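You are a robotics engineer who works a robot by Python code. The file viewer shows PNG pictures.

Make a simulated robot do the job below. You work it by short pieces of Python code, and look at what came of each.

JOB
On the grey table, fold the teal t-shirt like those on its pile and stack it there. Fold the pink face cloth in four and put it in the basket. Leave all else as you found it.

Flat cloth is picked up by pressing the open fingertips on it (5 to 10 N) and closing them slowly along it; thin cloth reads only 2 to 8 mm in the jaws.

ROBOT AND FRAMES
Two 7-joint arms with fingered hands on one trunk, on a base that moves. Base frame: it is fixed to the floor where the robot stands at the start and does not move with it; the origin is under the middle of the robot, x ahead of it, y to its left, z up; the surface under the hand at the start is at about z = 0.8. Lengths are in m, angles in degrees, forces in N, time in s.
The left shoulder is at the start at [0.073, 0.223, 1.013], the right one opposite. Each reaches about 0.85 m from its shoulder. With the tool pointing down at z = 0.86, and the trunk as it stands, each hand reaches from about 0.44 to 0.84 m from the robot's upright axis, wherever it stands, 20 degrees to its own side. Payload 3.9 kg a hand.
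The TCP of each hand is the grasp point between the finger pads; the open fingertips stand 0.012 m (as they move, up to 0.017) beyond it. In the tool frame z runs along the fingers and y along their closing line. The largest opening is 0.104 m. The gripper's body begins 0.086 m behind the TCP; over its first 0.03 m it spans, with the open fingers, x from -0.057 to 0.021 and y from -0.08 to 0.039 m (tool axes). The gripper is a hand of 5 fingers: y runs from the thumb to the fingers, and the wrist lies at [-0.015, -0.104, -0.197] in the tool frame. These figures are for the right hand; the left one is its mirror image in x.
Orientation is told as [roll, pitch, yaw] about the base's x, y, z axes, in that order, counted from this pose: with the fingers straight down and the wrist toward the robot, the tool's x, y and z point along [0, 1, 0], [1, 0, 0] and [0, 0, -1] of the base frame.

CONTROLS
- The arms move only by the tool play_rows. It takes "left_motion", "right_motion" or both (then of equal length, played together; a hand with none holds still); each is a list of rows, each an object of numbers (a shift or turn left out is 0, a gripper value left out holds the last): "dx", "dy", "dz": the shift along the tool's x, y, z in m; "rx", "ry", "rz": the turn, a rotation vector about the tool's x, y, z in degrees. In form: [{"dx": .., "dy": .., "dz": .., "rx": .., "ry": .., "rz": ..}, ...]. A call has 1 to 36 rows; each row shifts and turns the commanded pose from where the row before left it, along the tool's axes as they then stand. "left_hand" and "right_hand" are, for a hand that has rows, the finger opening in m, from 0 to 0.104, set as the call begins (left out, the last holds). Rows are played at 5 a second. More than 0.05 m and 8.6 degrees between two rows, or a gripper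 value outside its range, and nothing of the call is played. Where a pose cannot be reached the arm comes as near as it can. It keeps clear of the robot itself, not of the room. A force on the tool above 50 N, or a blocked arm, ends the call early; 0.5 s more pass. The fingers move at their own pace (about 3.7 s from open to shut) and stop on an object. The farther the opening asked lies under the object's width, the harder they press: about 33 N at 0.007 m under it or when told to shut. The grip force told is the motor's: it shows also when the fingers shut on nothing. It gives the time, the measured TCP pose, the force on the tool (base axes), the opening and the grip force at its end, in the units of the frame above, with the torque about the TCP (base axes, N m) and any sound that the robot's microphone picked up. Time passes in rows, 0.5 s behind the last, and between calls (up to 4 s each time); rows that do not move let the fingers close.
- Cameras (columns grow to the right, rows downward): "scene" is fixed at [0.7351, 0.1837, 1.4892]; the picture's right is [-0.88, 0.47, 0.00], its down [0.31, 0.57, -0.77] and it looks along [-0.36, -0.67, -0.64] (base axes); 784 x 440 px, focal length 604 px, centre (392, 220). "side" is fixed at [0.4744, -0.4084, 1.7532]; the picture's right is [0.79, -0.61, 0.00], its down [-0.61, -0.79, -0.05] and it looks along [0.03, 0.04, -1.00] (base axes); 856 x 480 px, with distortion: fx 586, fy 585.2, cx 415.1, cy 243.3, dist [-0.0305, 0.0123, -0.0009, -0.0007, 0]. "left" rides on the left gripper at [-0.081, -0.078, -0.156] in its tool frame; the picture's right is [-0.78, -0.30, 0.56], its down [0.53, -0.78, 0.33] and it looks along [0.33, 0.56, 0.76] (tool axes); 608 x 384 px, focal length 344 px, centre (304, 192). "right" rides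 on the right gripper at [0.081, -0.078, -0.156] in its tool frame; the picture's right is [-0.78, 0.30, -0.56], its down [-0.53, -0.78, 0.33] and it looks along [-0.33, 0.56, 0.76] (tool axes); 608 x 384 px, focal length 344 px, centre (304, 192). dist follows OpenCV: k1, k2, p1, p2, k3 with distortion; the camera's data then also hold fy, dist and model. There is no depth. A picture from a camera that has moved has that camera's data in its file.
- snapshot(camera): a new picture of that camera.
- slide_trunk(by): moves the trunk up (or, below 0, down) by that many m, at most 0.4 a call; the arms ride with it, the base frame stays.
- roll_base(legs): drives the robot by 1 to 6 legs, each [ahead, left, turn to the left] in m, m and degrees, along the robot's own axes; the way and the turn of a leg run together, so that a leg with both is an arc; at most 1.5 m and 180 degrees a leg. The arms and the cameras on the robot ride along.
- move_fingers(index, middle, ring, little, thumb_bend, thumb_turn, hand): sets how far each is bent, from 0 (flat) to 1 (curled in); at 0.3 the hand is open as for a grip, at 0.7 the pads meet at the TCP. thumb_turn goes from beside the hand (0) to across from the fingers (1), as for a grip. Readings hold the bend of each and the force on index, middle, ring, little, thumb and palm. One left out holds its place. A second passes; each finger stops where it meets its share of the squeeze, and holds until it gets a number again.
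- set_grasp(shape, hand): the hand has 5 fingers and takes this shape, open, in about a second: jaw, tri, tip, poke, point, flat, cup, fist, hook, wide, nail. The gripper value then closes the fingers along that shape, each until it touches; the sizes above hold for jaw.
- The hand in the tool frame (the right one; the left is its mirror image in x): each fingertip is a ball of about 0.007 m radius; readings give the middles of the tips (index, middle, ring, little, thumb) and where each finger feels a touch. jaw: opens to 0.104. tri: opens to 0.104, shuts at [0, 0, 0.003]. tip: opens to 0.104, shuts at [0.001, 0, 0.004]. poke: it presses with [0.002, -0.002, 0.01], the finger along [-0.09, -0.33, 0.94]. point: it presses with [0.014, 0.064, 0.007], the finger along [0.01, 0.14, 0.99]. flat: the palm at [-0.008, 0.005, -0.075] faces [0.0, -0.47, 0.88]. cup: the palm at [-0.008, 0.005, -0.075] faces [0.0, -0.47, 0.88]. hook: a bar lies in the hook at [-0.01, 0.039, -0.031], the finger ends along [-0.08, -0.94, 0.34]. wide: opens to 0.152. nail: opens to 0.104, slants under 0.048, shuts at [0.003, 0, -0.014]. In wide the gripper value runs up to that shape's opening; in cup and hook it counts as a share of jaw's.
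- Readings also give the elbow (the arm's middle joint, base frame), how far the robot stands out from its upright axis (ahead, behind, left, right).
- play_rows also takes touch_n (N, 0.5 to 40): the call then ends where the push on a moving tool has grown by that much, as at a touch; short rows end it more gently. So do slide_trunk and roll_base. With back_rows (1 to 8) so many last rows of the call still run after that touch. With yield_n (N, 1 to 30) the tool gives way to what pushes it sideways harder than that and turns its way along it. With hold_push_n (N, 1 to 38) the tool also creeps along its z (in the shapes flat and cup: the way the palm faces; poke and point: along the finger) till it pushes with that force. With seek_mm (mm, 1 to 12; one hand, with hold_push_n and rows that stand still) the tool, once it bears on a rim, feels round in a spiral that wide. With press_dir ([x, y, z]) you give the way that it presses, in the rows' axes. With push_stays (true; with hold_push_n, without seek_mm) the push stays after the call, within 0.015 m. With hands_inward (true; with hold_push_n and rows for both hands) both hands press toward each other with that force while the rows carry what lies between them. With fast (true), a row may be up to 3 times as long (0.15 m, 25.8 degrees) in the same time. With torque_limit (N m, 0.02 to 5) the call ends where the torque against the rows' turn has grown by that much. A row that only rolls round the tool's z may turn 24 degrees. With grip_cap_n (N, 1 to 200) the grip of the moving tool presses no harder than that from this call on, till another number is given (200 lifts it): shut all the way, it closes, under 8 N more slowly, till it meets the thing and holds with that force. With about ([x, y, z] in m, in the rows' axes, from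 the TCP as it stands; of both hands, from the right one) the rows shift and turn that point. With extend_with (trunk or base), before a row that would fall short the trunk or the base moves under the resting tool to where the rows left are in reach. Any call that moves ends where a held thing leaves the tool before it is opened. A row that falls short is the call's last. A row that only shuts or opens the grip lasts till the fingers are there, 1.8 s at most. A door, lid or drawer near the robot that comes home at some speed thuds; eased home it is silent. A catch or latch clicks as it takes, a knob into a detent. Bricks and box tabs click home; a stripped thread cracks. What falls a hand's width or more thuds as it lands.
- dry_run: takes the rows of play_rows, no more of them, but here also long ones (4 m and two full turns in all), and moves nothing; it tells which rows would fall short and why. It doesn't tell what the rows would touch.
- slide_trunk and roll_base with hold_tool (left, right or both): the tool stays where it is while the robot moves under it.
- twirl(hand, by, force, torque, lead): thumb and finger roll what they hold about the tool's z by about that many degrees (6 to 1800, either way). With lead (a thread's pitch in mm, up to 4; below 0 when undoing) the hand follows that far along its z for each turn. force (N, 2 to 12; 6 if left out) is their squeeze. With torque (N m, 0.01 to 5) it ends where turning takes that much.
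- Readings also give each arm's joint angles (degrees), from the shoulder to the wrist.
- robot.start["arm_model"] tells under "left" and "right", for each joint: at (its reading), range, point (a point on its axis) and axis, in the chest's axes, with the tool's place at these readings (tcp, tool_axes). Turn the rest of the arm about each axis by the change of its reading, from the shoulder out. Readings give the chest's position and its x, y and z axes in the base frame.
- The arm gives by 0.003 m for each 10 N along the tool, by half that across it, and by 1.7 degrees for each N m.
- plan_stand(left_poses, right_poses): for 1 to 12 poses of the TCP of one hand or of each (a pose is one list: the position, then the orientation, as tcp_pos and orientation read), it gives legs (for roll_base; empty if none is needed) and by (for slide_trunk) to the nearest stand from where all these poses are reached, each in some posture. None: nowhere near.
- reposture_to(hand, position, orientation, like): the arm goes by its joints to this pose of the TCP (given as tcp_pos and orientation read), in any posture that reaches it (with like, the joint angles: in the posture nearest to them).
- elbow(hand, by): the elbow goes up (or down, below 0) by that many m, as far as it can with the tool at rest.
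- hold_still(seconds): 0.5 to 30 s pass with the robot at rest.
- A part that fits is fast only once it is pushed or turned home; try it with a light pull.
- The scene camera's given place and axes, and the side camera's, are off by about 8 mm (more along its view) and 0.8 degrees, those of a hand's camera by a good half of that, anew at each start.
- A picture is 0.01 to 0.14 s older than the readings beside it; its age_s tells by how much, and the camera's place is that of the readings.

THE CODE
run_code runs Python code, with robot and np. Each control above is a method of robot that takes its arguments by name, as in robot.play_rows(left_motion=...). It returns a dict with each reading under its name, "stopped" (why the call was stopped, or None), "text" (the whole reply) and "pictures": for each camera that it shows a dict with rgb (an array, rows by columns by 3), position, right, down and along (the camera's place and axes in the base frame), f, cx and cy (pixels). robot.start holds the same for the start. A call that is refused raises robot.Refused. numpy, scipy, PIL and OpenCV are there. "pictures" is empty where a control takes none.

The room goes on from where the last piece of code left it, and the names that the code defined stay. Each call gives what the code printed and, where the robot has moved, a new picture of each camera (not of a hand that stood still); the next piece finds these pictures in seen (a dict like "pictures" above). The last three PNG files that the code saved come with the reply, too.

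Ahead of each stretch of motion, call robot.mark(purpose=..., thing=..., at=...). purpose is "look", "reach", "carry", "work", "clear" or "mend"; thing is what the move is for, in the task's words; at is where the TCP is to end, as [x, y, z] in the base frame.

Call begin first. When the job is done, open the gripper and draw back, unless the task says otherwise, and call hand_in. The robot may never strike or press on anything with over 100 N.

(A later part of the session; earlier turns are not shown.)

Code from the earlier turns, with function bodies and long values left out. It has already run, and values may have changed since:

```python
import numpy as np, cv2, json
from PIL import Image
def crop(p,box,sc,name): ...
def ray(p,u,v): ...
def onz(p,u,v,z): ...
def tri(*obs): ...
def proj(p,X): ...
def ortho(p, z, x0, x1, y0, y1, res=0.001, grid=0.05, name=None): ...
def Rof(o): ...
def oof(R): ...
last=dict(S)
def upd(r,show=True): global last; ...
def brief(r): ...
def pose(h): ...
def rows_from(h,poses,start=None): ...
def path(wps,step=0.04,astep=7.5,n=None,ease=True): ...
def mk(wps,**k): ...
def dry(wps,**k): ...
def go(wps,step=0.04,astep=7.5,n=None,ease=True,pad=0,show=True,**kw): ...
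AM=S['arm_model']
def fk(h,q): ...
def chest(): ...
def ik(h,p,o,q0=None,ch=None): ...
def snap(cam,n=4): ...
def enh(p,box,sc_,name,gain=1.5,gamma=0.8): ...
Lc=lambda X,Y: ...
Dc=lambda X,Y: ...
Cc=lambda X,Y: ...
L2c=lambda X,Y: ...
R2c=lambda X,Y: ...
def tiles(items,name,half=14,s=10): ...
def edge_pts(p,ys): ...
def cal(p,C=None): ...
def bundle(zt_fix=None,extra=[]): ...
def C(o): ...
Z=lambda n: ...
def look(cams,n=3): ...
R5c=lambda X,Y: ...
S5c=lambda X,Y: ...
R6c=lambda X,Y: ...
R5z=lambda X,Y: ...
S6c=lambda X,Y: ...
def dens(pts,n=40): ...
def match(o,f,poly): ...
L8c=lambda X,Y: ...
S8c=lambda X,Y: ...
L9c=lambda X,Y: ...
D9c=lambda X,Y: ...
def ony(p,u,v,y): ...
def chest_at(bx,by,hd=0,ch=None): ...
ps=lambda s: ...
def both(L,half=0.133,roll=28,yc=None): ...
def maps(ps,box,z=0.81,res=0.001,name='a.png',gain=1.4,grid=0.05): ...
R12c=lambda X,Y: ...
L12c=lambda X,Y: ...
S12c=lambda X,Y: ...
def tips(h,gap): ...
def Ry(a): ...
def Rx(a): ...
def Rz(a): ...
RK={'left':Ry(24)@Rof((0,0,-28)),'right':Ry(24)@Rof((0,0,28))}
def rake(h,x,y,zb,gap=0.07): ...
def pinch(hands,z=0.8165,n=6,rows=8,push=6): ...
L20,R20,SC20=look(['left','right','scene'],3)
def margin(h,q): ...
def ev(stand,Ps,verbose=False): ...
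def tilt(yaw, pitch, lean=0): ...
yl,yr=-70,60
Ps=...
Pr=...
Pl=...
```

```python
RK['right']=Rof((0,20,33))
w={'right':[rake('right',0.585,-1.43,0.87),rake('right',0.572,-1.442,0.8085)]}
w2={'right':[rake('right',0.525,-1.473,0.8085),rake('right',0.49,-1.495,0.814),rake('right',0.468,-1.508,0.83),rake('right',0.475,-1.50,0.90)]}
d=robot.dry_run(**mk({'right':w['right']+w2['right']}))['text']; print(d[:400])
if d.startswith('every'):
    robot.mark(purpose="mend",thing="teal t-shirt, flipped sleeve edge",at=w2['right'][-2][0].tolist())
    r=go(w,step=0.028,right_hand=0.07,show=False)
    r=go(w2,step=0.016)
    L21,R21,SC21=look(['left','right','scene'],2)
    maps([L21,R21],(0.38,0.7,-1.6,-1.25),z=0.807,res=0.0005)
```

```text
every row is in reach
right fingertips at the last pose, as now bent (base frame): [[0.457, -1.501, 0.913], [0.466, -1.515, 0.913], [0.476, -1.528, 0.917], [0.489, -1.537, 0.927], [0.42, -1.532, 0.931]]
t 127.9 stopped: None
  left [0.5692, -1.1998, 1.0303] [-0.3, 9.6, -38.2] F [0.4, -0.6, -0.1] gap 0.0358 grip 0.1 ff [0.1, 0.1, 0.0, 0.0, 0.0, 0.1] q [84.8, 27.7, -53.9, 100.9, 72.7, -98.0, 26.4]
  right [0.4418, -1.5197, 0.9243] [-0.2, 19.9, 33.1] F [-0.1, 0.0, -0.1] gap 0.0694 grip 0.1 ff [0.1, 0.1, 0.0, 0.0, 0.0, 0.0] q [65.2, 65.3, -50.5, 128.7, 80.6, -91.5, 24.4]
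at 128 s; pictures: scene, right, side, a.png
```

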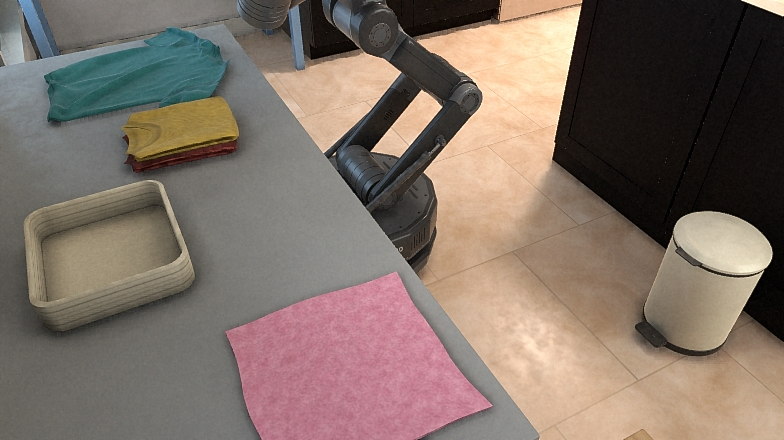

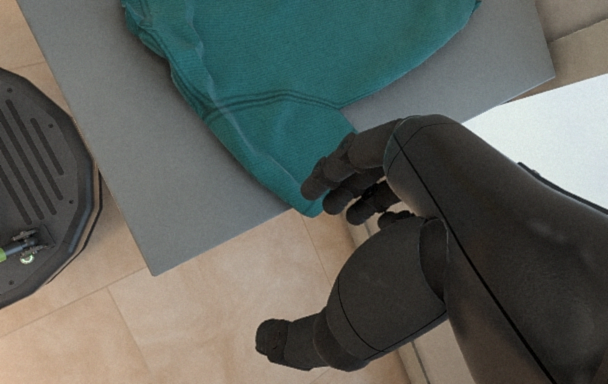

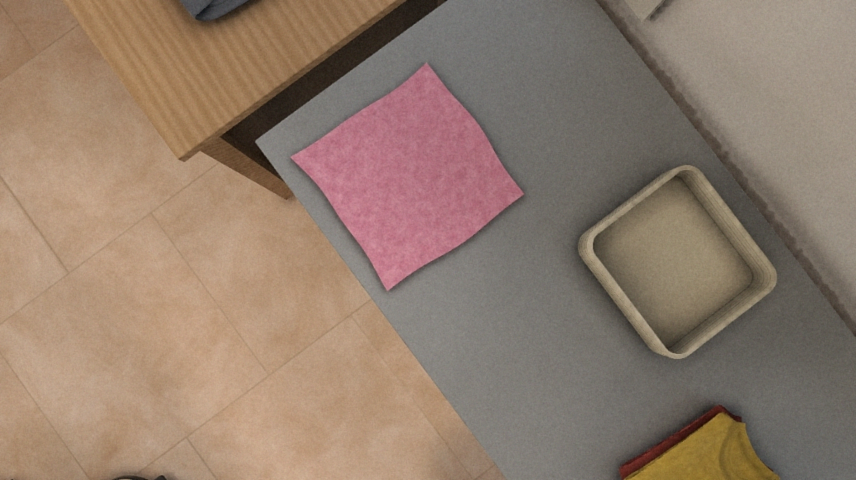

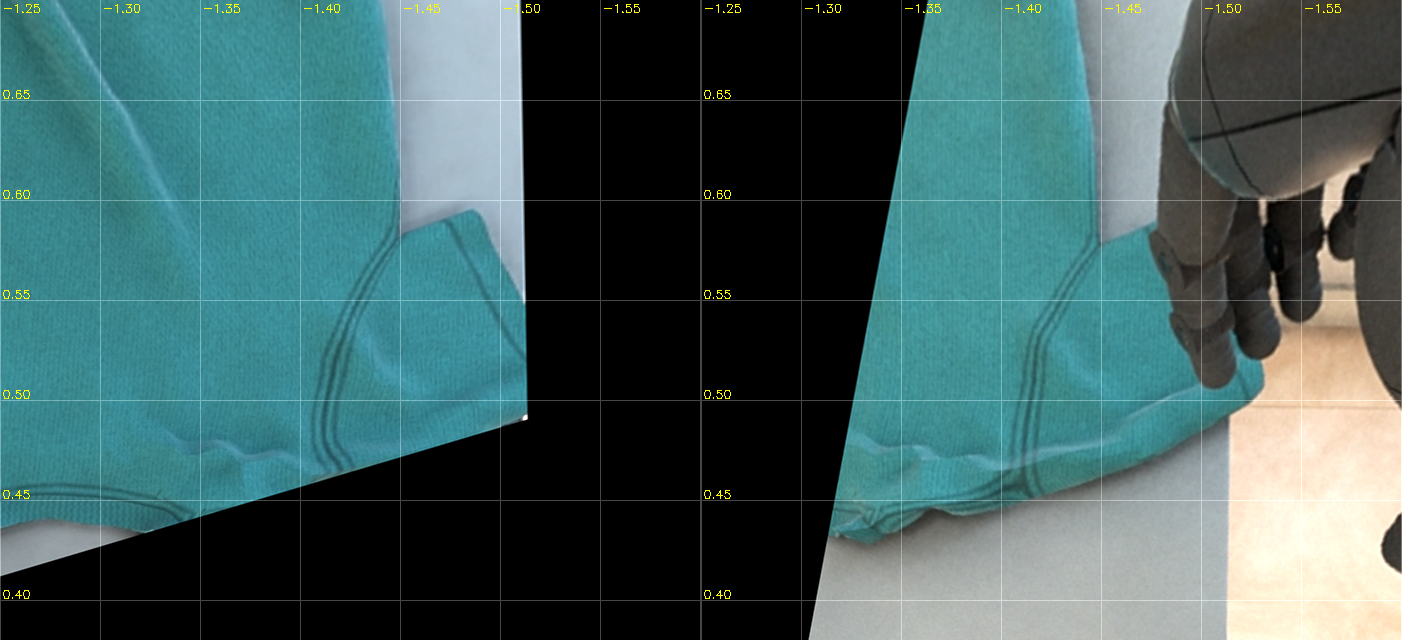

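```python
def leg_to(x,y,hd):
    bx,by,h=last['robot x, y, heading']; d=Rz(-h)@[x-bx,y-by,0]; return d,hd-h
def drive(x,y,hd,**k):
    d,t=leg_to(x,y,hd); a=np.radians(t)
    # a leg is an arc with constant body velocity: invert it
    V=np.eye(2) if abs(a)<1e-6 else np.array([[np.sin(a),-(1-np.cos(a))],[1-np.cos(a),np.sin(a)]])/a
    v=np.linalg.solve(V,d[:2]); r=upd(robot.roll_base(legs=[[float(v[0]),float(v[1]),float(t)]],**k),False)
    print('base',r['robot x, y, heading'],r['stopped']); return r
Ps={'left':[((0.81,-1.39,0.813),tilt(-75,0,0)),((0.81,-1.435,0.85),tilt(-75,-10)),((0.815,-1.37,0.825),tilt(-75,-30))],
    'right':[((0.565,-1.482,0.813),tilt(80,0)),((0.57,-1.39,0.89),tilt(75,5)),((0.578,-1.305,0.83),tilt(70,15))]}
for st in [(0.14,-1.24,-20),(0.15,-1.26,-18)]: print(st,ev(st,Ps,True))
robot.mark(purpose="reach",thing="teal t-shirt, right sleeve and hem corner",at=[0.81,-1.39,0.813])
r=drive(0.145,-1.255,-19)
w={'left':[((0.80,-1.385,0.90),(0,0,-75))],'right':[((0.56,-1.485,0.89),(0,0,80))]}
d=robot.dry_run(**mk(w))['text']; print(d[:400])
if d.startswith('every'):
    r=go(w,step=0.03,left_hand=0.03,right_hand=0.03); print(r['left_elbow'],r['right_elbow'])
    L22,R22,SC22=look(['left','right','scene'],3)
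    enh(L22,(270,100,560,384),4,'a.png',gain=1.8)
    maps([L22,R22],(0.45,0.9,-1.56,-1.2),z=0.807,res=0.0005,name='b.png')
```

```text
left (0.81, -1.39, 0.813) [ 74.  10. -52.  36.  74. -62. -42.] 0.0 [ 0.5512 -1.1086  1.016 ]
left (0.81, -1.435, 0.85) [ 73.   9. -48.  39.  77. -57. -42.] 0.0 [ 0.5495 -1.1133  1.0142]
left (0.815, -1.37, 0.825) [ 55.  20. -32.  54.  91. -50. -62.] 0.0 [ 0.5177 -1.0329  0.9354]
right (0.565, -1.482, 0.813) [ 60.  29. -55.  84.  90. -80. -58.] 0.0 [ 0.2775 -1.6831  0.966 ]
right (0.57, -1.39, 0.89) [ 69.  20. -58.  92.  82. -84. -32.] 0.0 [ 0.3319 -1.6481  0.996 ]
right (0.578, -1.305, 0.83) [ 69.   5. -69.  83.  69. -83. -20.] 0.0 [ 0.3711 -1.5727  0.9864]
(0.14, -1.24, -20) 21.139629580668213
left (0.81, -1.39, 0.813) [ 72.  12. -53.  42.  75. -63. -40.] 0.0 [ 0.5555 -1.1028  1.0081]
left (0.81, -1.435, 0.85) [ 71.  11. -50.  45.  77. -58. -40.] 0.0 [ 0.5537 -1.1086  1.0061]
left (0.815, -1.37, 0.825) [ 54.  21. -33.  57.  92. -51. -62.] 0.0 [ 0.5171 -1.0341  0.9316]
right (0.565, -1.482, 0.813) [ 59.  33. -57.  90.  89. -78. -53.] 0.0 [ 0.288  -1.7099  0.9655]
right (0.57, -1.39, 0.89) [ 69.  22. -60.  96.  82. -82. -27.] 0.0 [ 0.3496 -1.6696  0.9958]
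right (0.578, -1.305, 0.83) [ 69.   6. -71.  87.  68. -82. -15.] 0.0 [ 0.3906 -1.5895  0.9862]
(0.15, -1.26, -18) 27.139993189268147
base [0.143, -1.2568, -18.7] None
every row is in reach
left fingertips at the last pose, as now bent (base frame): [[0.801, -1.409, 0.896], [0.818, -1.405, 0.896], [0.834, -1.401, 0.9], [0.849, -1.399, 0.912], [0.794, -1.359, 0.896]]
right fingertips at the last pose, as now bent (base frame): [[0.562, -1.443, 0.886], [0.578, -1.446, 0.886], [0.594, -1.448, 0.889], [0.609, -1.451, 0.902], [0.553, -1.528, 0.887]]
t 133.1 stopped: None
  left [0.8012, -1.3841, 0.8992] [0.1, 0.0, -74.8] F [0.2, -0.7, -0.1] gap 0.0288 grip 0.1 ff [0.0, 0.1, 0.0, 0.1, 0.0, 0.0] q [77.3, 16.4, -52.5, 52.5, 74.6, -71.0, -30.7]
  right [0.5601, -1.4842, 0.8897] [0.1, 0.0, 80.0] F [-0.2, 0.0, 0.3] gap 0.03 grip 0.0 ff [0.0, 0.0, 0.0, 0.0, 0.0, 0.0] q [66.2, 32.7, -53.7, 92.6, 93.5, -84.4, -47.2]
[0.564, -1.08, 1.039] [0.295, -1.714, 0.997]
at 133 s; pictures: scene, right, left, side, a.png, b.png
```

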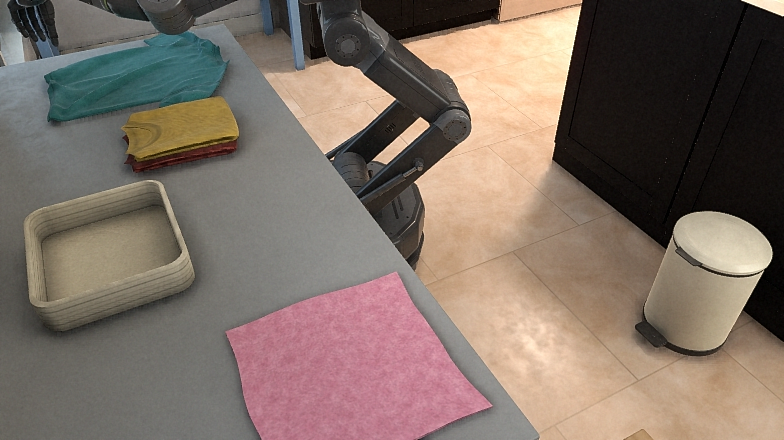

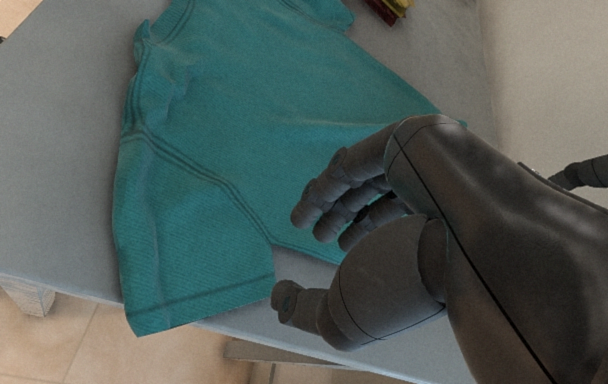

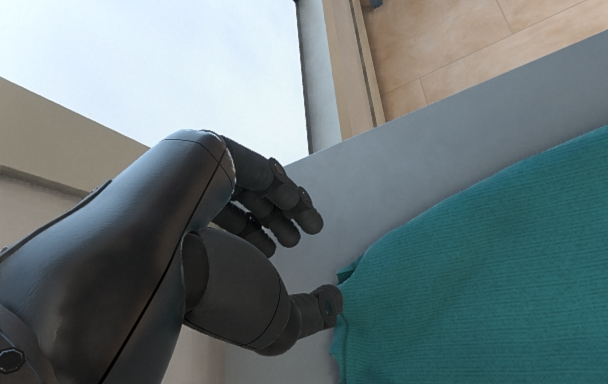

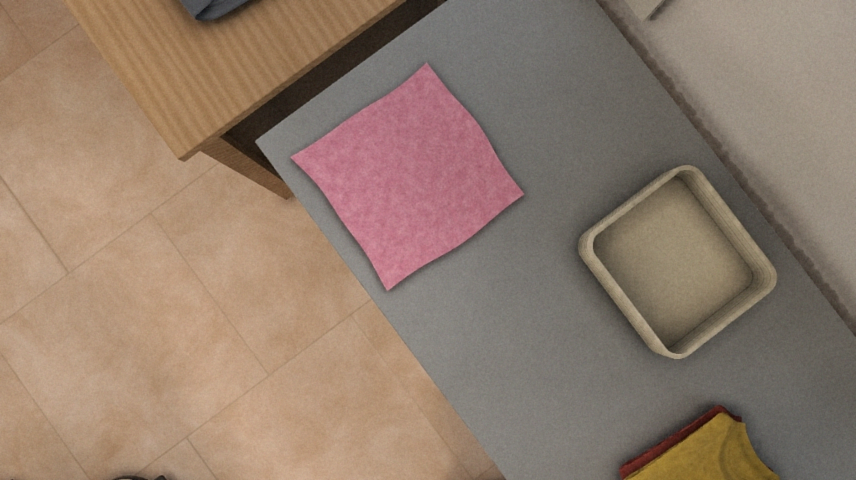

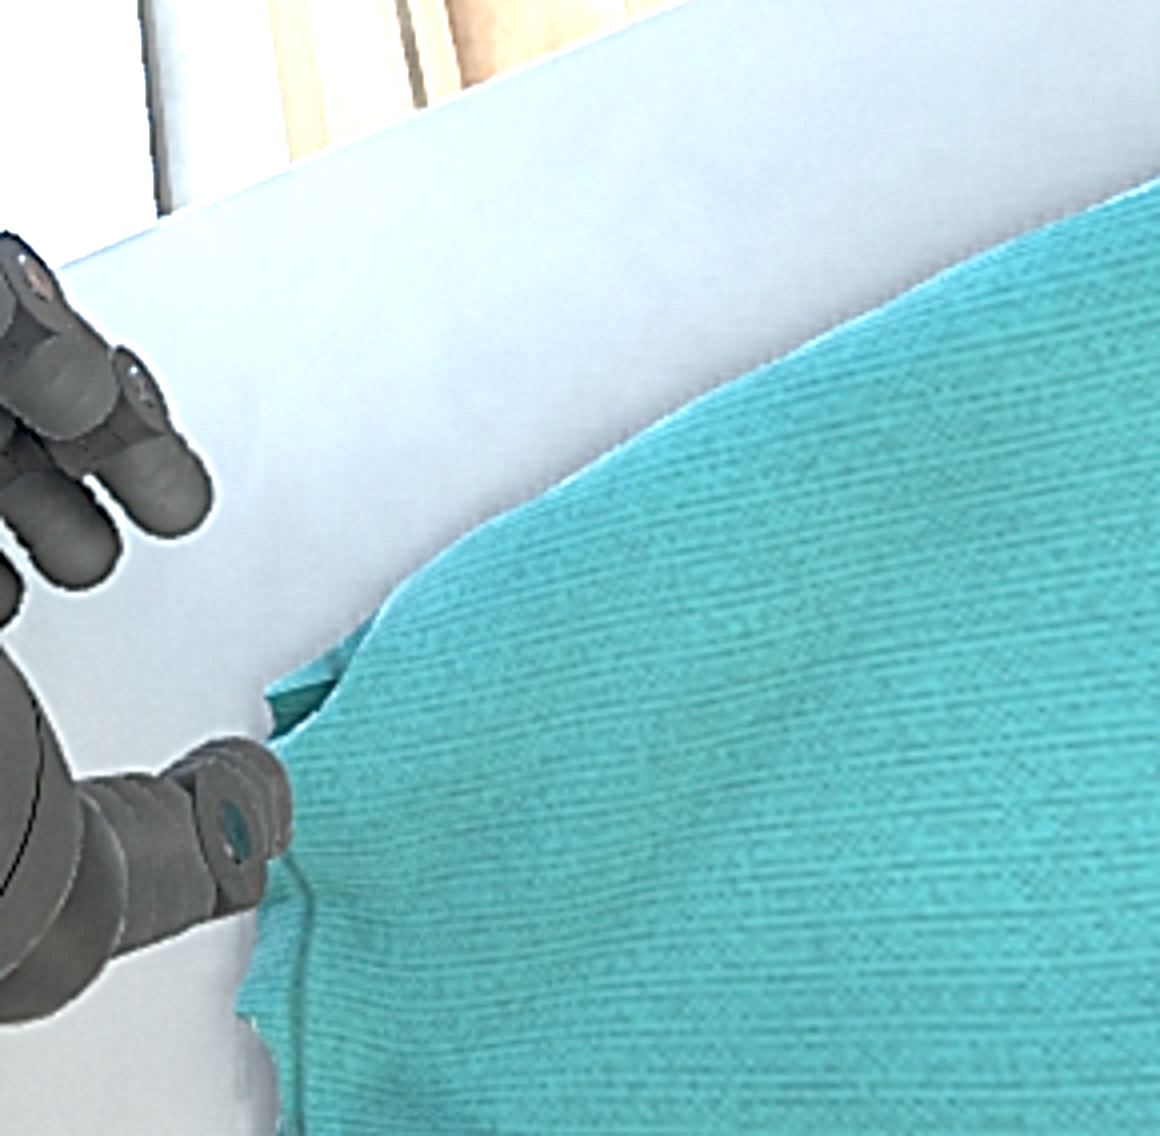

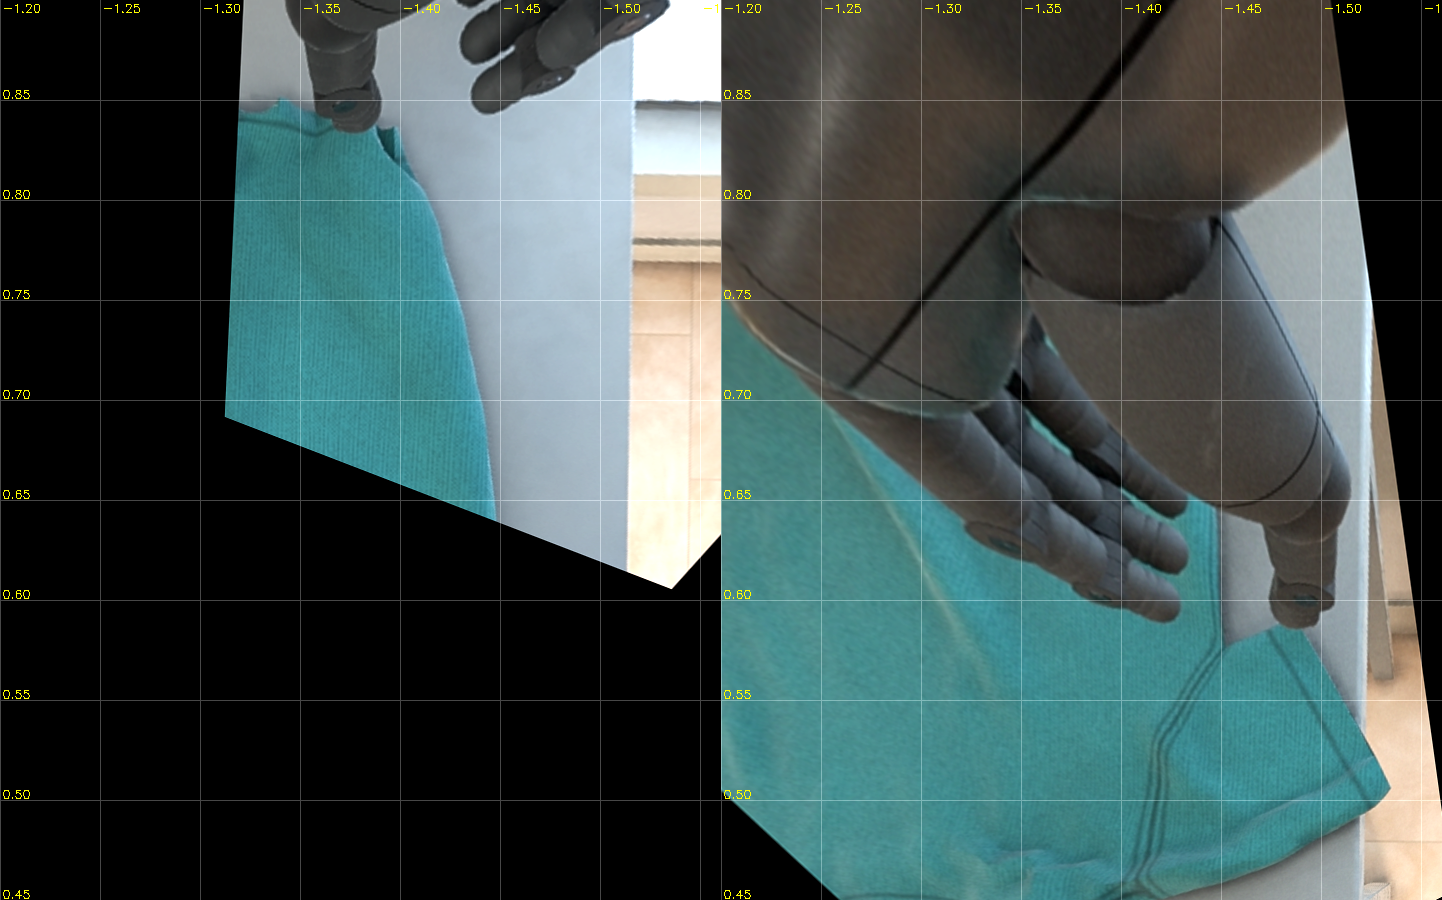

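```python
A=lambda X,Y:(cal(L20),240+X/7,20+Y/7); B=lambda X,Y:(cal(R20),230+X/7,Y/7); D=lambda X,Y:(cal(L22),270+X/4,100+Y/4); E=lambda X,Y:(cal(SC20),30+X/6,10+Y/6)
print('notch',tri(A(355,338),B(845,942),D(265,692)),tri(A(355,338),B(845,942)))
print('top',tri(A(265,408),B(838,828)))
print('valley stitch',tri(A(303,510),B(740,805),D(312,893)))
print('point',tri(A(205,562),B(748,690),D(237,1015)))
sil=[(440,325),(560,272),(720,243),(900,218),(1070,202),(1260,205)]
for X in [(390,600),(480,525),(700,405),(950,268),(1150,183)]: print(X,match(D(*X),A,sil))
for X in [(90,395),(160,355),(300,305),(450,262),(600,232)]: print('scene crest',[ony(*E(*X),y).round(3).tolist() for y in (-1.38,-1.41)])
```

```text
notch (array([ 0.8369, -1.3966,  0.8052]), [0.0004, 0.0009, 0.001]) (array([ 0.8358, -1.3958,  0.8062]), [0.0005, 0.0005])
top (array([ 0.8472, -1.375 ,  0.8117]), [0.0005, 0.0005])
valley stitch (array([ 0.834 , -1.3584,  0.8035]), [0.0008, 0.0005, 0.0006])
point (array([ 0.8488, -1.3396,  0.81  ]), [0.0003, 0.0005, 0.0007])
(390, 600) (array([ 0.8088, -1.4112,  0.8006]), [0.0, 0.0], array([495., 301.]))
(480, 525) (array([ 0.787 , -1.4207,  0.8021]), [0.0001, 0.0001], array([593., 266.]))
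(700, 405) (array([ 0.7409, -1.4293,  0.8084]), [0.0, 0.0], array([789., 233.]))
(950, 268) (array([ 0.6966, -1.4423,  0.8035]), [0.0, 0.0], array([1031.,  206.]))
(1150, 183) (array([ 0.6659, -1.4462,  0.8027]), [0.0, 0.0], array([1197.,  204.]))
scene crest [[0.835, -1.38, 0.813], [0.837, -1.41, 0.8]]
scene crest [[0.806, -1.38, 0.823], [0.807, -1.41, 0.811]]
scene crest [[0.751, -1.38, 0.832], [0.751, -1.41, 0.819]]
scene crest [[0.691, -1.38, 0.837], [0.69, -1.41, 0.824]]
scene crest [[0.632, -1.38, 0.837], [0.63, -1.41, 0.824]]
at 133 s; pictures: none, as the robot has not moved
```

```python
im=ortho(cal(L22),0.808,0.63,0.87,-1.47,-1.30,res=0.0002,grid=None)
g=im[:,:,1].astype(np.float32); hp=g-cv2.GaussianBlur(g,(0,0),12)
gx=cv2.Sobel(cv2.GaussianBlur(hp,(0,0),2),cv2.CV_32F,1,0); gy=cv2.Sobel(cv2.GaussianBlur(hp,(0,0),2),cv2.CV_32F,0,1)
m=cv2.erode(((im[:,:,1].astype(int)-im[:,:,0])>25).astype(np.uint8),np.ones((25,25)))
J=[cv2.GaussianBlur(v*m,(0,0),25) for v in (gx*gx,gx*gy,gy*gy)]
ang=np.degrees(0.5*np.arctan2(2*J[1],J[0]-J[2]))
tot=0;prev=None
for x in np.arange(0.65,0.835,0.01):
    r_=int((0.87-x)/0.0002); c=np.where((im[r_,:,1].astype(int)-im[r_,:,0])>25)[0]
    if len(c)==0: continue
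    ye=-1.30-c.max()*0.0002; a=-ang[r_,c.max()-40]
    if prev is not None: tot+=(ye-prev)-0.01*np.tan(np.radians(a))
    prev=ye; print(round(x,2),round(ye,4),round(a,1),round(-ang[r_,max(c.max()-200,0)],1),round(tot,4))
Image.fromarray(np.clip(128+hp*14,0,255).astype(np.uint8)).save('a.png')
enh(L22,(320,230,400,330),12,'b.png',gain=2)
```

```text
0.65 -1.4468 1.5 53.3 0
0.66 -1.4454 -2.6 13.5 0.0019
0.67 -1.4444 -3.1 0.2 0.0034
0.68 -1.4432 -4.6 -1.5 0.0054
0.69 -1.4422 -4.0 -1.3 0.0071
0.7 -1.4402 -2.3 -2.1 0.0095
0.71 -1.4378 -1.6 -1.1 0.0122
0.72 -1.436 -2.3 -1.6 0.0144
0.73 -1.4338 -1.7 1.7 0.0169
0.74 -1.432 -0.9 0.7 0.0188
0.75 -1.429 -3.1 -4.0 0.0224
0.76 -1.426 2.0 -2.8 0.025
0.77 -1.4228 1.0 -0.7 0.0281
0.78 -1.4206 3.7 1.5 0.0296
0.79 -1.4178 3.8 1.8 0.0317
0.8 -1.4136 6.9 -0.8 0.0347
0.81 -1.4074 30.6 0.1 0.035
0.82 -1.4026 30.9 -7.4 0.0338
0.83 -1.4002 22.5 -68.6 0.0321
at 133 s; pictures: a.png, b.png
```

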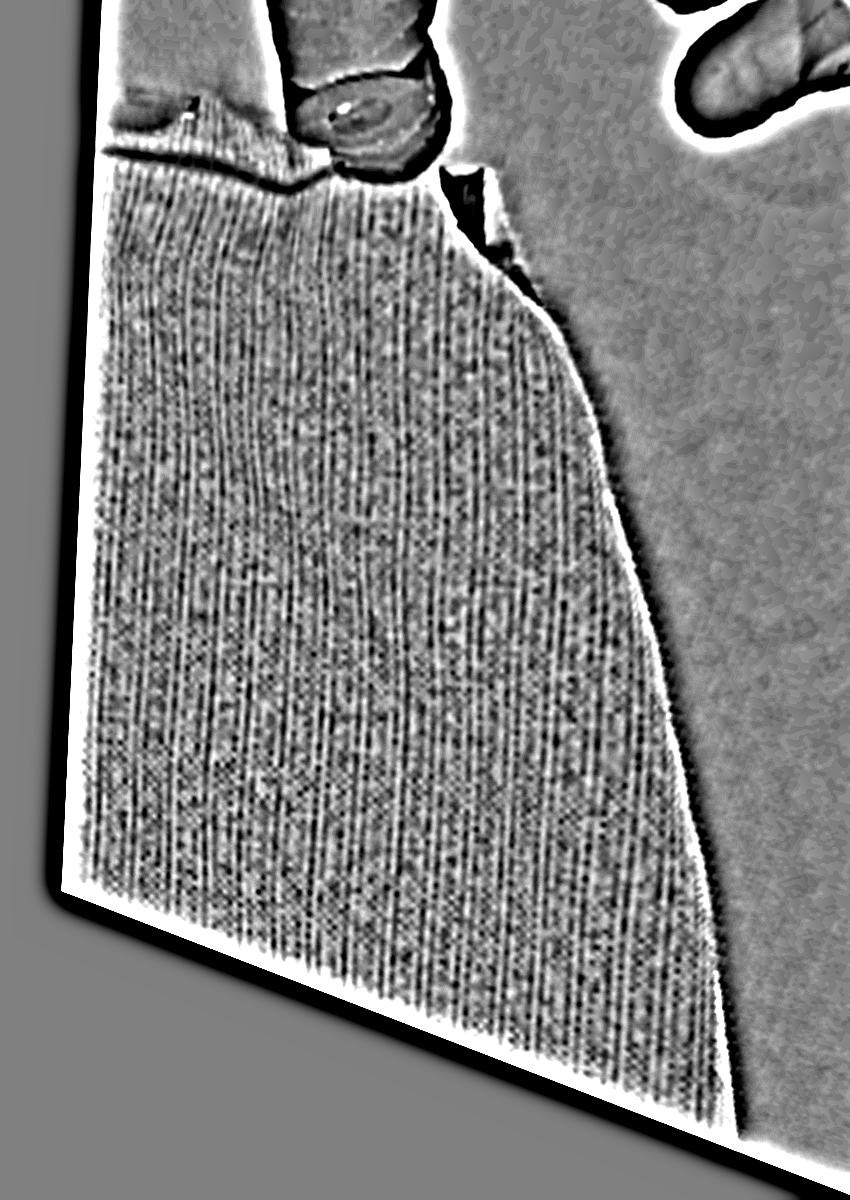

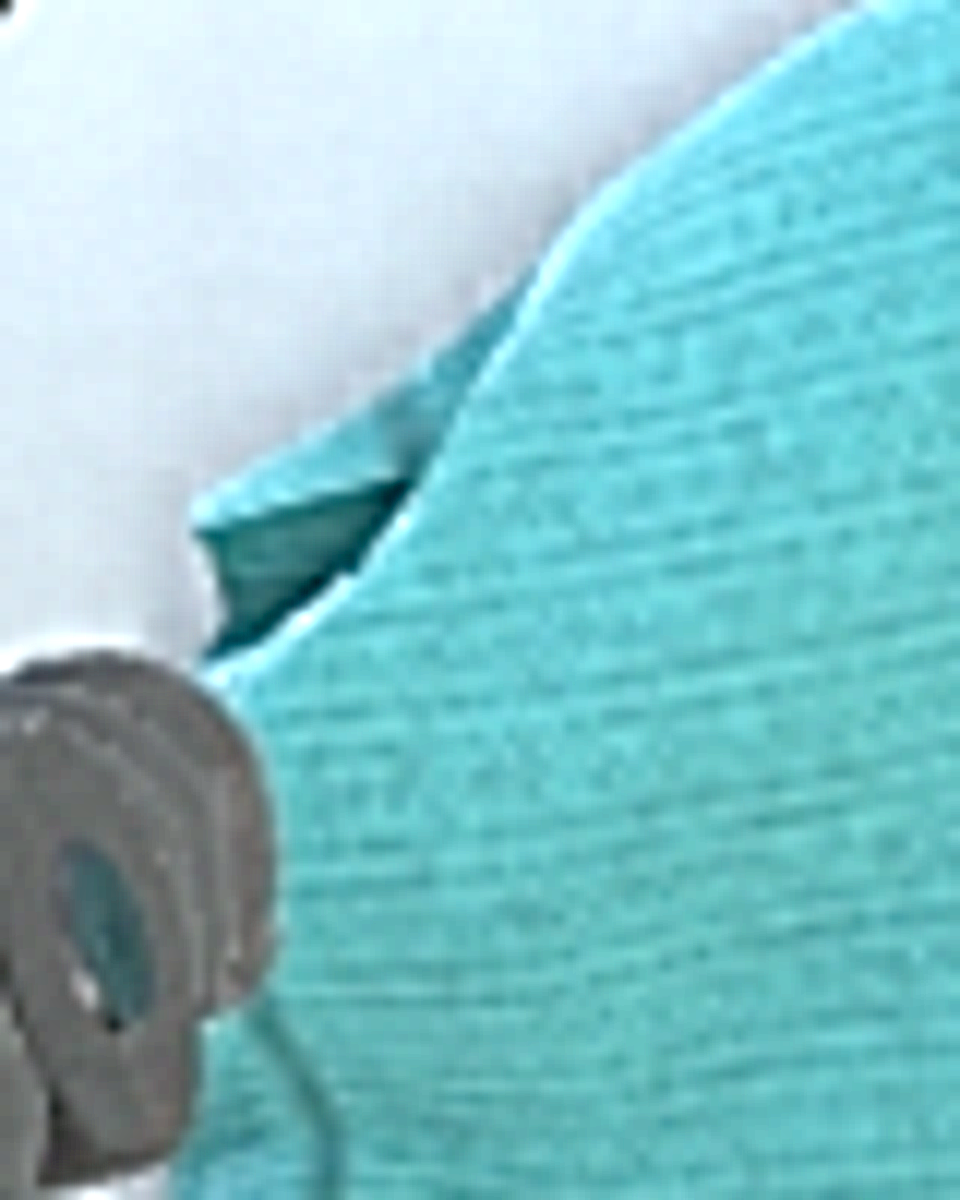

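```python
Rl=Rof((0,0,-78)); th=Rl@tips('left',0.029)[4]
def at_thumb(x,y,z): return (np.array([x-th[0],y-th[1],z]),Rl)
w={'left':[at_thumb(0.826,-1.401,0.85),at_thumb(0.826,-1.3995,0.824)]}
d=robot.dry_run(**mk({'left':w['left']+[at_thumb(0.822,-1.46,0.813)]}))['text']; print(d[:400])
if d.startswith('every'):
    robot.mark(purpose="mend",thing="teal t-shirt, pleated hem corner",at=at_thumb(0.822,-1.46,0.813)[0].tolist())
    r=go(w,step=0.018)
    L23,=look(['left'],2); enh(L23,(270,180,430,340),6,'a.png',gain=2)
    p,R=pose('left'); print(p+R@np.array(r['left_fingertips'][4]),proj(cal(L23),[p+R@np.array(r['left_fingertips'][4]),[0.8365,-1.396,0.805]]))
```

```text
left hand would fall short: row 2, 3, 4 (row 2: joint 4 at its end (1 is at the shoulder); short by 0.009 m and 0.0 degrees; the last pose is in reach with the trunk moved by -0.2 m; with extend_with the robot looks for a place from which the rows are in reach)
left fingertips at the last pose, as now bent (base frame): [[0.824, -1.504, 0.81], [0.841, -1.5, 0.81], [0.858, -1.498, 0.814], [0.873, -
at 133 s; pictures: scene, side
```

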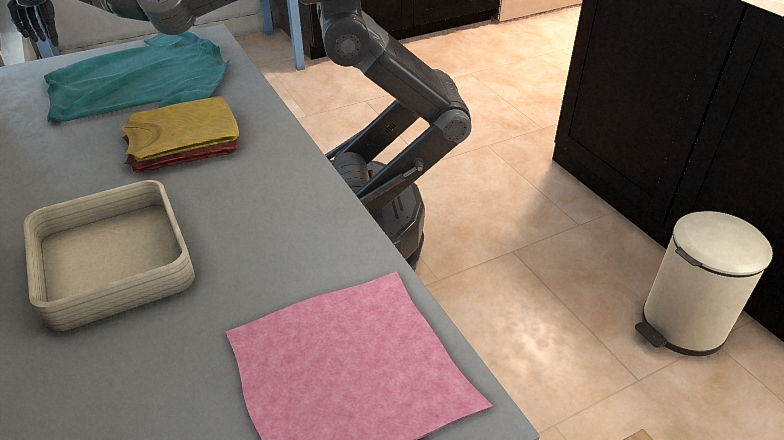

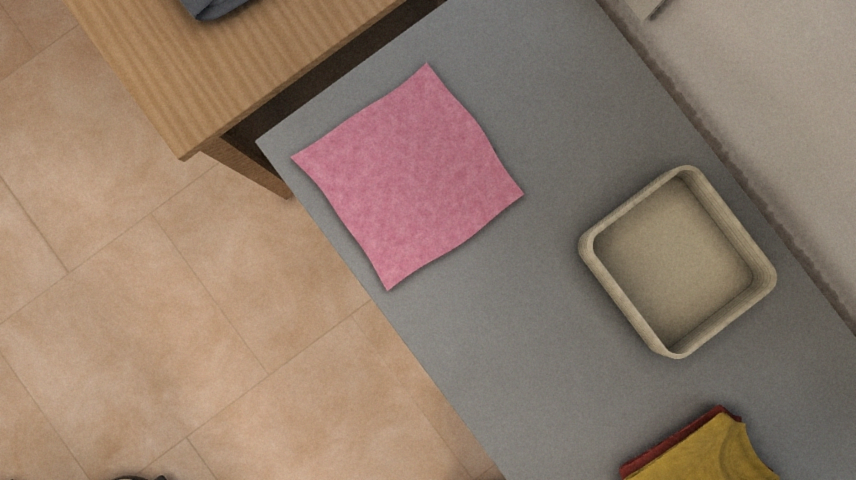

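```python
for o in [(0,-20,-65),(10,-15,-70),(0,0,-65),(10,0,-70),(15,0,-75),(20,0,-80)]:
    R_=Rof(o); th=R_@tips('left',0.029)[4]
    for p in [(0.822-th[0],-1.46-th[1],0.813),(0.808,-1.447,0.813)]:
        q,e,el=ik('left',p,o); print(o,np.round(p,3),q.round(0),round(e,2),el,(tips('left',0.029)@R_.T)[:,2].round(3))
```

```text
(0, -20, -65) [ 0.83  -1.477  0.813] [ 67.   5. -47.  38.  76. -39. -41.] 0.0 [ 0.5356 -1.1345  0.9823] [ 0.004  0.004  0.008  0.02  -0.01 ]
(0, -20, -65) [ 0.808 -1.447  0.813] [ 61.  14. -48.  55.  70. -41. -30.] 0.0 [ 0.5312 -1.0826  0.9558] [ 0.004  0.004  0.008  0.02  -0.01 ]
(10, -15, -70) [ 0.828 -1.479  0.813] [ 69.   6. -54.  42.  66. -39. -34.] 0.0 [ 0.5384 -1.1346  0.9882] [ 0.001  0.004  0.01   0.025 -0.008]
(10, -15, -70) [ 0.808 -1.447  0.813] [ 63.  14. -53.  58.  60. -43. -25.] 0.0 [ 0.5358 -1.0853  0.9642] [ 0.001  0.004  0.01   0.025 -0.008]
(0, 0, -65) [ 0.831 -1.479  0.813] [ 83.  -9. -63.   7.  83. -49. -41.] 1.28 [ 0.5276 -1.2186  1.0633] [-0.004 -0.004  0.     0.012 -0.003]
(0, 0, -65) [ 0.808 -1.447  0.813] [ 75.   4. -56.  35.  68. -56. -26.] 0.0 [ 0.5469 -1.1495  1.0206] [-0.004 -0.004  0.     0.012 -0.003]
(10, 0, -70) [ 0.829 -1.48   0.813] [ 82. -11. -60.   7.  74. -47. -46.] 0.11 [ 0.5222 -1.2274  1.0636] [-0.005 -0.002  0.005  0.019 -0.003]
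(10, 0, -70) [ 0.808 -1.447  0.813] [ 73.   7. -60.  45.  61. -54. -25.] 0.0 [ 0.5476 -1.1336  1.0094] [-0.005 -0.002  0.005  0.019 -0.003]
(15, 0, -75) [ 0.827 -1.481  0.813] [ 78.  -4. -60.  23.  66. -48. -41.] 0.0 [ 0.5339 -1.1953  1.0381] [-0.005 -0.001  0.007  0.023 -0.003]
(15, 0, -75) [ 0.808 -1.447  0.813] [ 72.   8. -61.  48.  59. -53. -29.] 0.0 [ 0.5476 -1.1261  1.0047] [-0.005 -0.001  0.007  0.023 -0.003]
(20, 0, -80) [ 0.825 -1.481  0.813] [ 76.  -1. -61.  32.  63. -47. -42.] 0.0 [ 0.5383 -1.1758  1.0241] [-0.006 -0.     0.009  0.026 -0.003]
(20, 0, -80) [ 0.808 -1.447  0.813] [ 71.   9. -62.  52.  58. -52. -33.] 0.0 [ 0.5474 -1.1172  0.9991] [-0.006 -0.     0.009  0.026 -0.003]
at 133 s; pictures: none, as the robot has not moved
```

```python
Rl=Rof((5,-18,-68)); th=Rl@tips('left',0.029)[4]
def at_thumb(x,y,zb): return (np.array([x,y,zb+0.007])-th,Rl)
w={'left':[at_thumb(0.826,-1.402,0.84),at_thumb(0.826,-1.3995,0.812)]}
d=robot.dry_run(**mk({'left':w['left']+[at_thumb(0.822,-1.46,0.80)]}))['text']; print(d[:400])
if d.startswith('every'):
    robot.mark(purpose="mend",thing="teal t-shirt, pleated hem corner",at=at_thumb(0.822,-1.46,0.802)[0].tolist())
    r=go(w,step=0.018); print(r['left_elbow'])
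    L23,=look(['left'],2); enh(L23,(270,200,430,360),6,'a.png',gain=2)
    p,R=pose('left'); print(p+R@np.array(r['left_fingertips'][4]),(proj(cal(L23),[p+R@np.array(r['left_fingertips'][4]),[0.8365,-1.396,0.805]])-[270,200])*6)
```

```text
every row is in reach
left fingertips at the last pose, as now bent (base frame): [[0.831, -1.501, 0.82], [0.847, -1.494, 0.821], [0.862, -1.487, 0.826], [0.874, -1.48, 0.84], [0.821, -1.459, 0.807]]
t 135.1 stopped: None
  left [0.8329, -1.4173, 0.8284] [5.0, -17.9, -67.9] F [-0.2, -0.6, -0.1] gap 0.0288 grip 0.1 ff [0.0, 0.0, 0.0, 0.0, 0.0, 0.0] q [64.5, 16.5, -49.4, 54.0, 72.0, -43.6, -34.5]
  right [0.5601, -1.4843, 0.8897] [0.1, 0.1, 80.0] F [0.3, 0.1, 0.4] gap 0.03 grip 0.1 ff [0.0, 0.0, 0.0, 0.0, 0.1, 0.1] q [66.1, 32.6, -53.8, 92.5, 93.5, -84.4, -47.3]
[0.54, -1.071, 0.974]
[ 0.8247 -1.3973  0.8182] [[361.4227 603.5183]
 [355.8098 676.0039]]
at 135 s; pictures: scene, left, side, a.png
```

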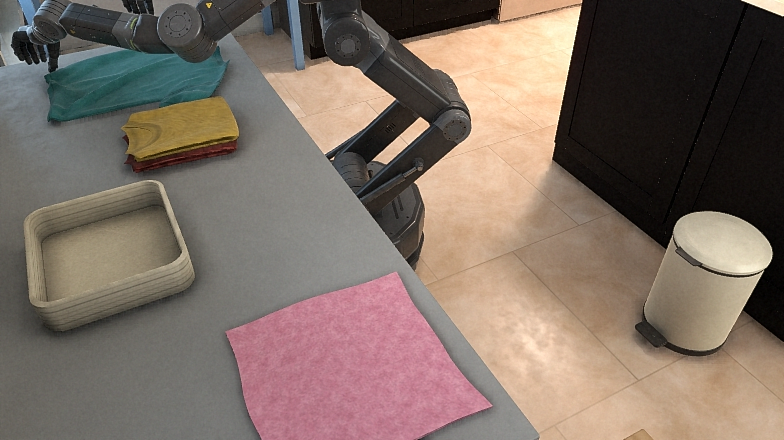

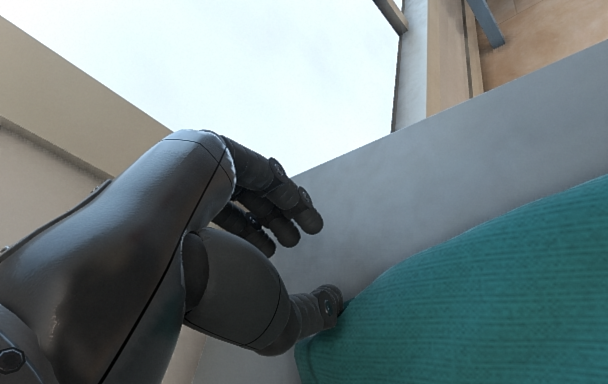

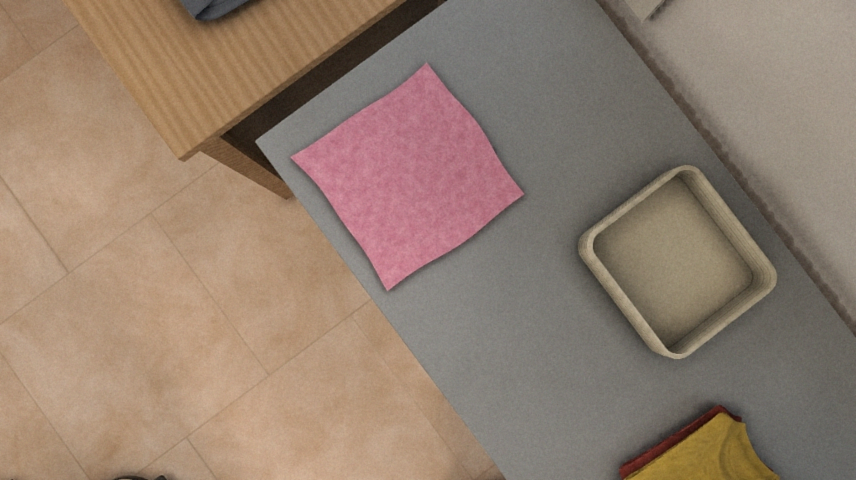

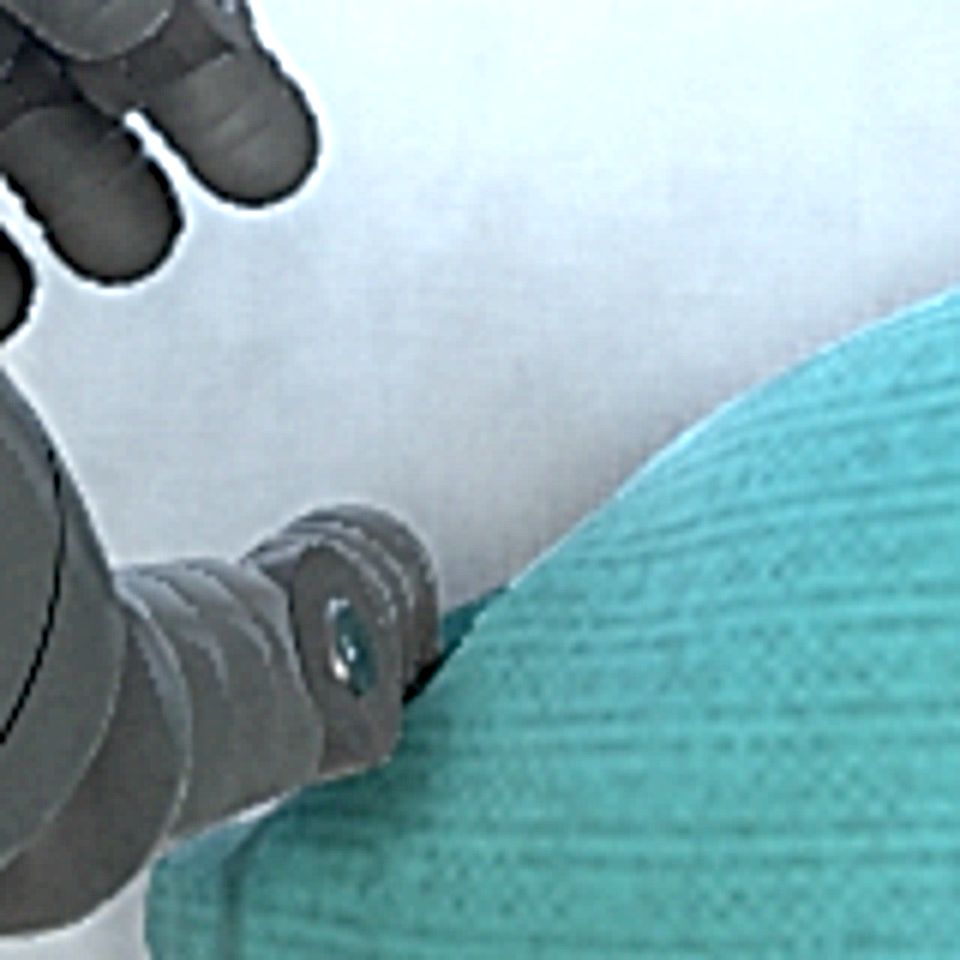

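```python
p,R=pose('left')
r=go({'left':[(p+[0.001,0.0,-0.009],R)]},step=0.004,ease=False,pad=2,hold_push_n=5,show=True)
p,R=pose('left')
r=go({'left':[(p+[-0.004,-0.06,0],R)]},step=0.008,hold_push_n=5)
L23,SC23=look(['left','scene'],2); enh(L23,(270,100,560,384),4,'a.png',gain=1.8)
maps([L23],(0.62,0.9,-1.52,-1.3),z=0.805,res=0.0004,name='b.png',grid=0.02)
```

```text
t 136.7 stopped: None
  left [0.8347, -1.4202, 0.8195] [5.0, -18.0, -67.9] F [0.2, 0.7, 5.6] gap 0.03 grip 0.0 ff [0.0, 0.1, 0.0, 0.0, 0.0, 0.0] q [64.3, 15.3, -49.0, 51.4, 72.7, -42.7, -36.8]
  right [0.5603, -1.4847, 0.8896] [0.1, 0.0, 80.0] F [0.0, 0.1, 0.2] gap 0.03 grip 0.2 ff [0.1, 0.1, 0.0, 0.0, 0.0, 0.1] q [66.1, 32.6, -53.8, 92.2, 93.5, -84.5, -47.5]
t 138.7 stopped: None
  left [0.829, -1.4778, 0.8205] [4.9, -17.8, -68.0] F [-0.4, 0.4, 0.9] gap 0.0307 grip 0.1 ff [0.1, 0.0, 0.0, 0.0, 0.1, 0.0] q [67.8, 6.3, -49.8, 41.6, 70.4, -40.4, -36.8]
  right [0.5603, -1.4851, 0.8898] [0.1, 0.0, 80.0] F [-0.1, 0.2, 0.2] gap 0.03 grip 0.0 ff [0.1, 0.0, 0.0, 0.0, 0.0, 0.0] q [66.1, 32.6, -53.7, 92.4, 93.5, -84.4, -47.4]
at 139 s; pictures: scene, left, side, a.png, b.png
```

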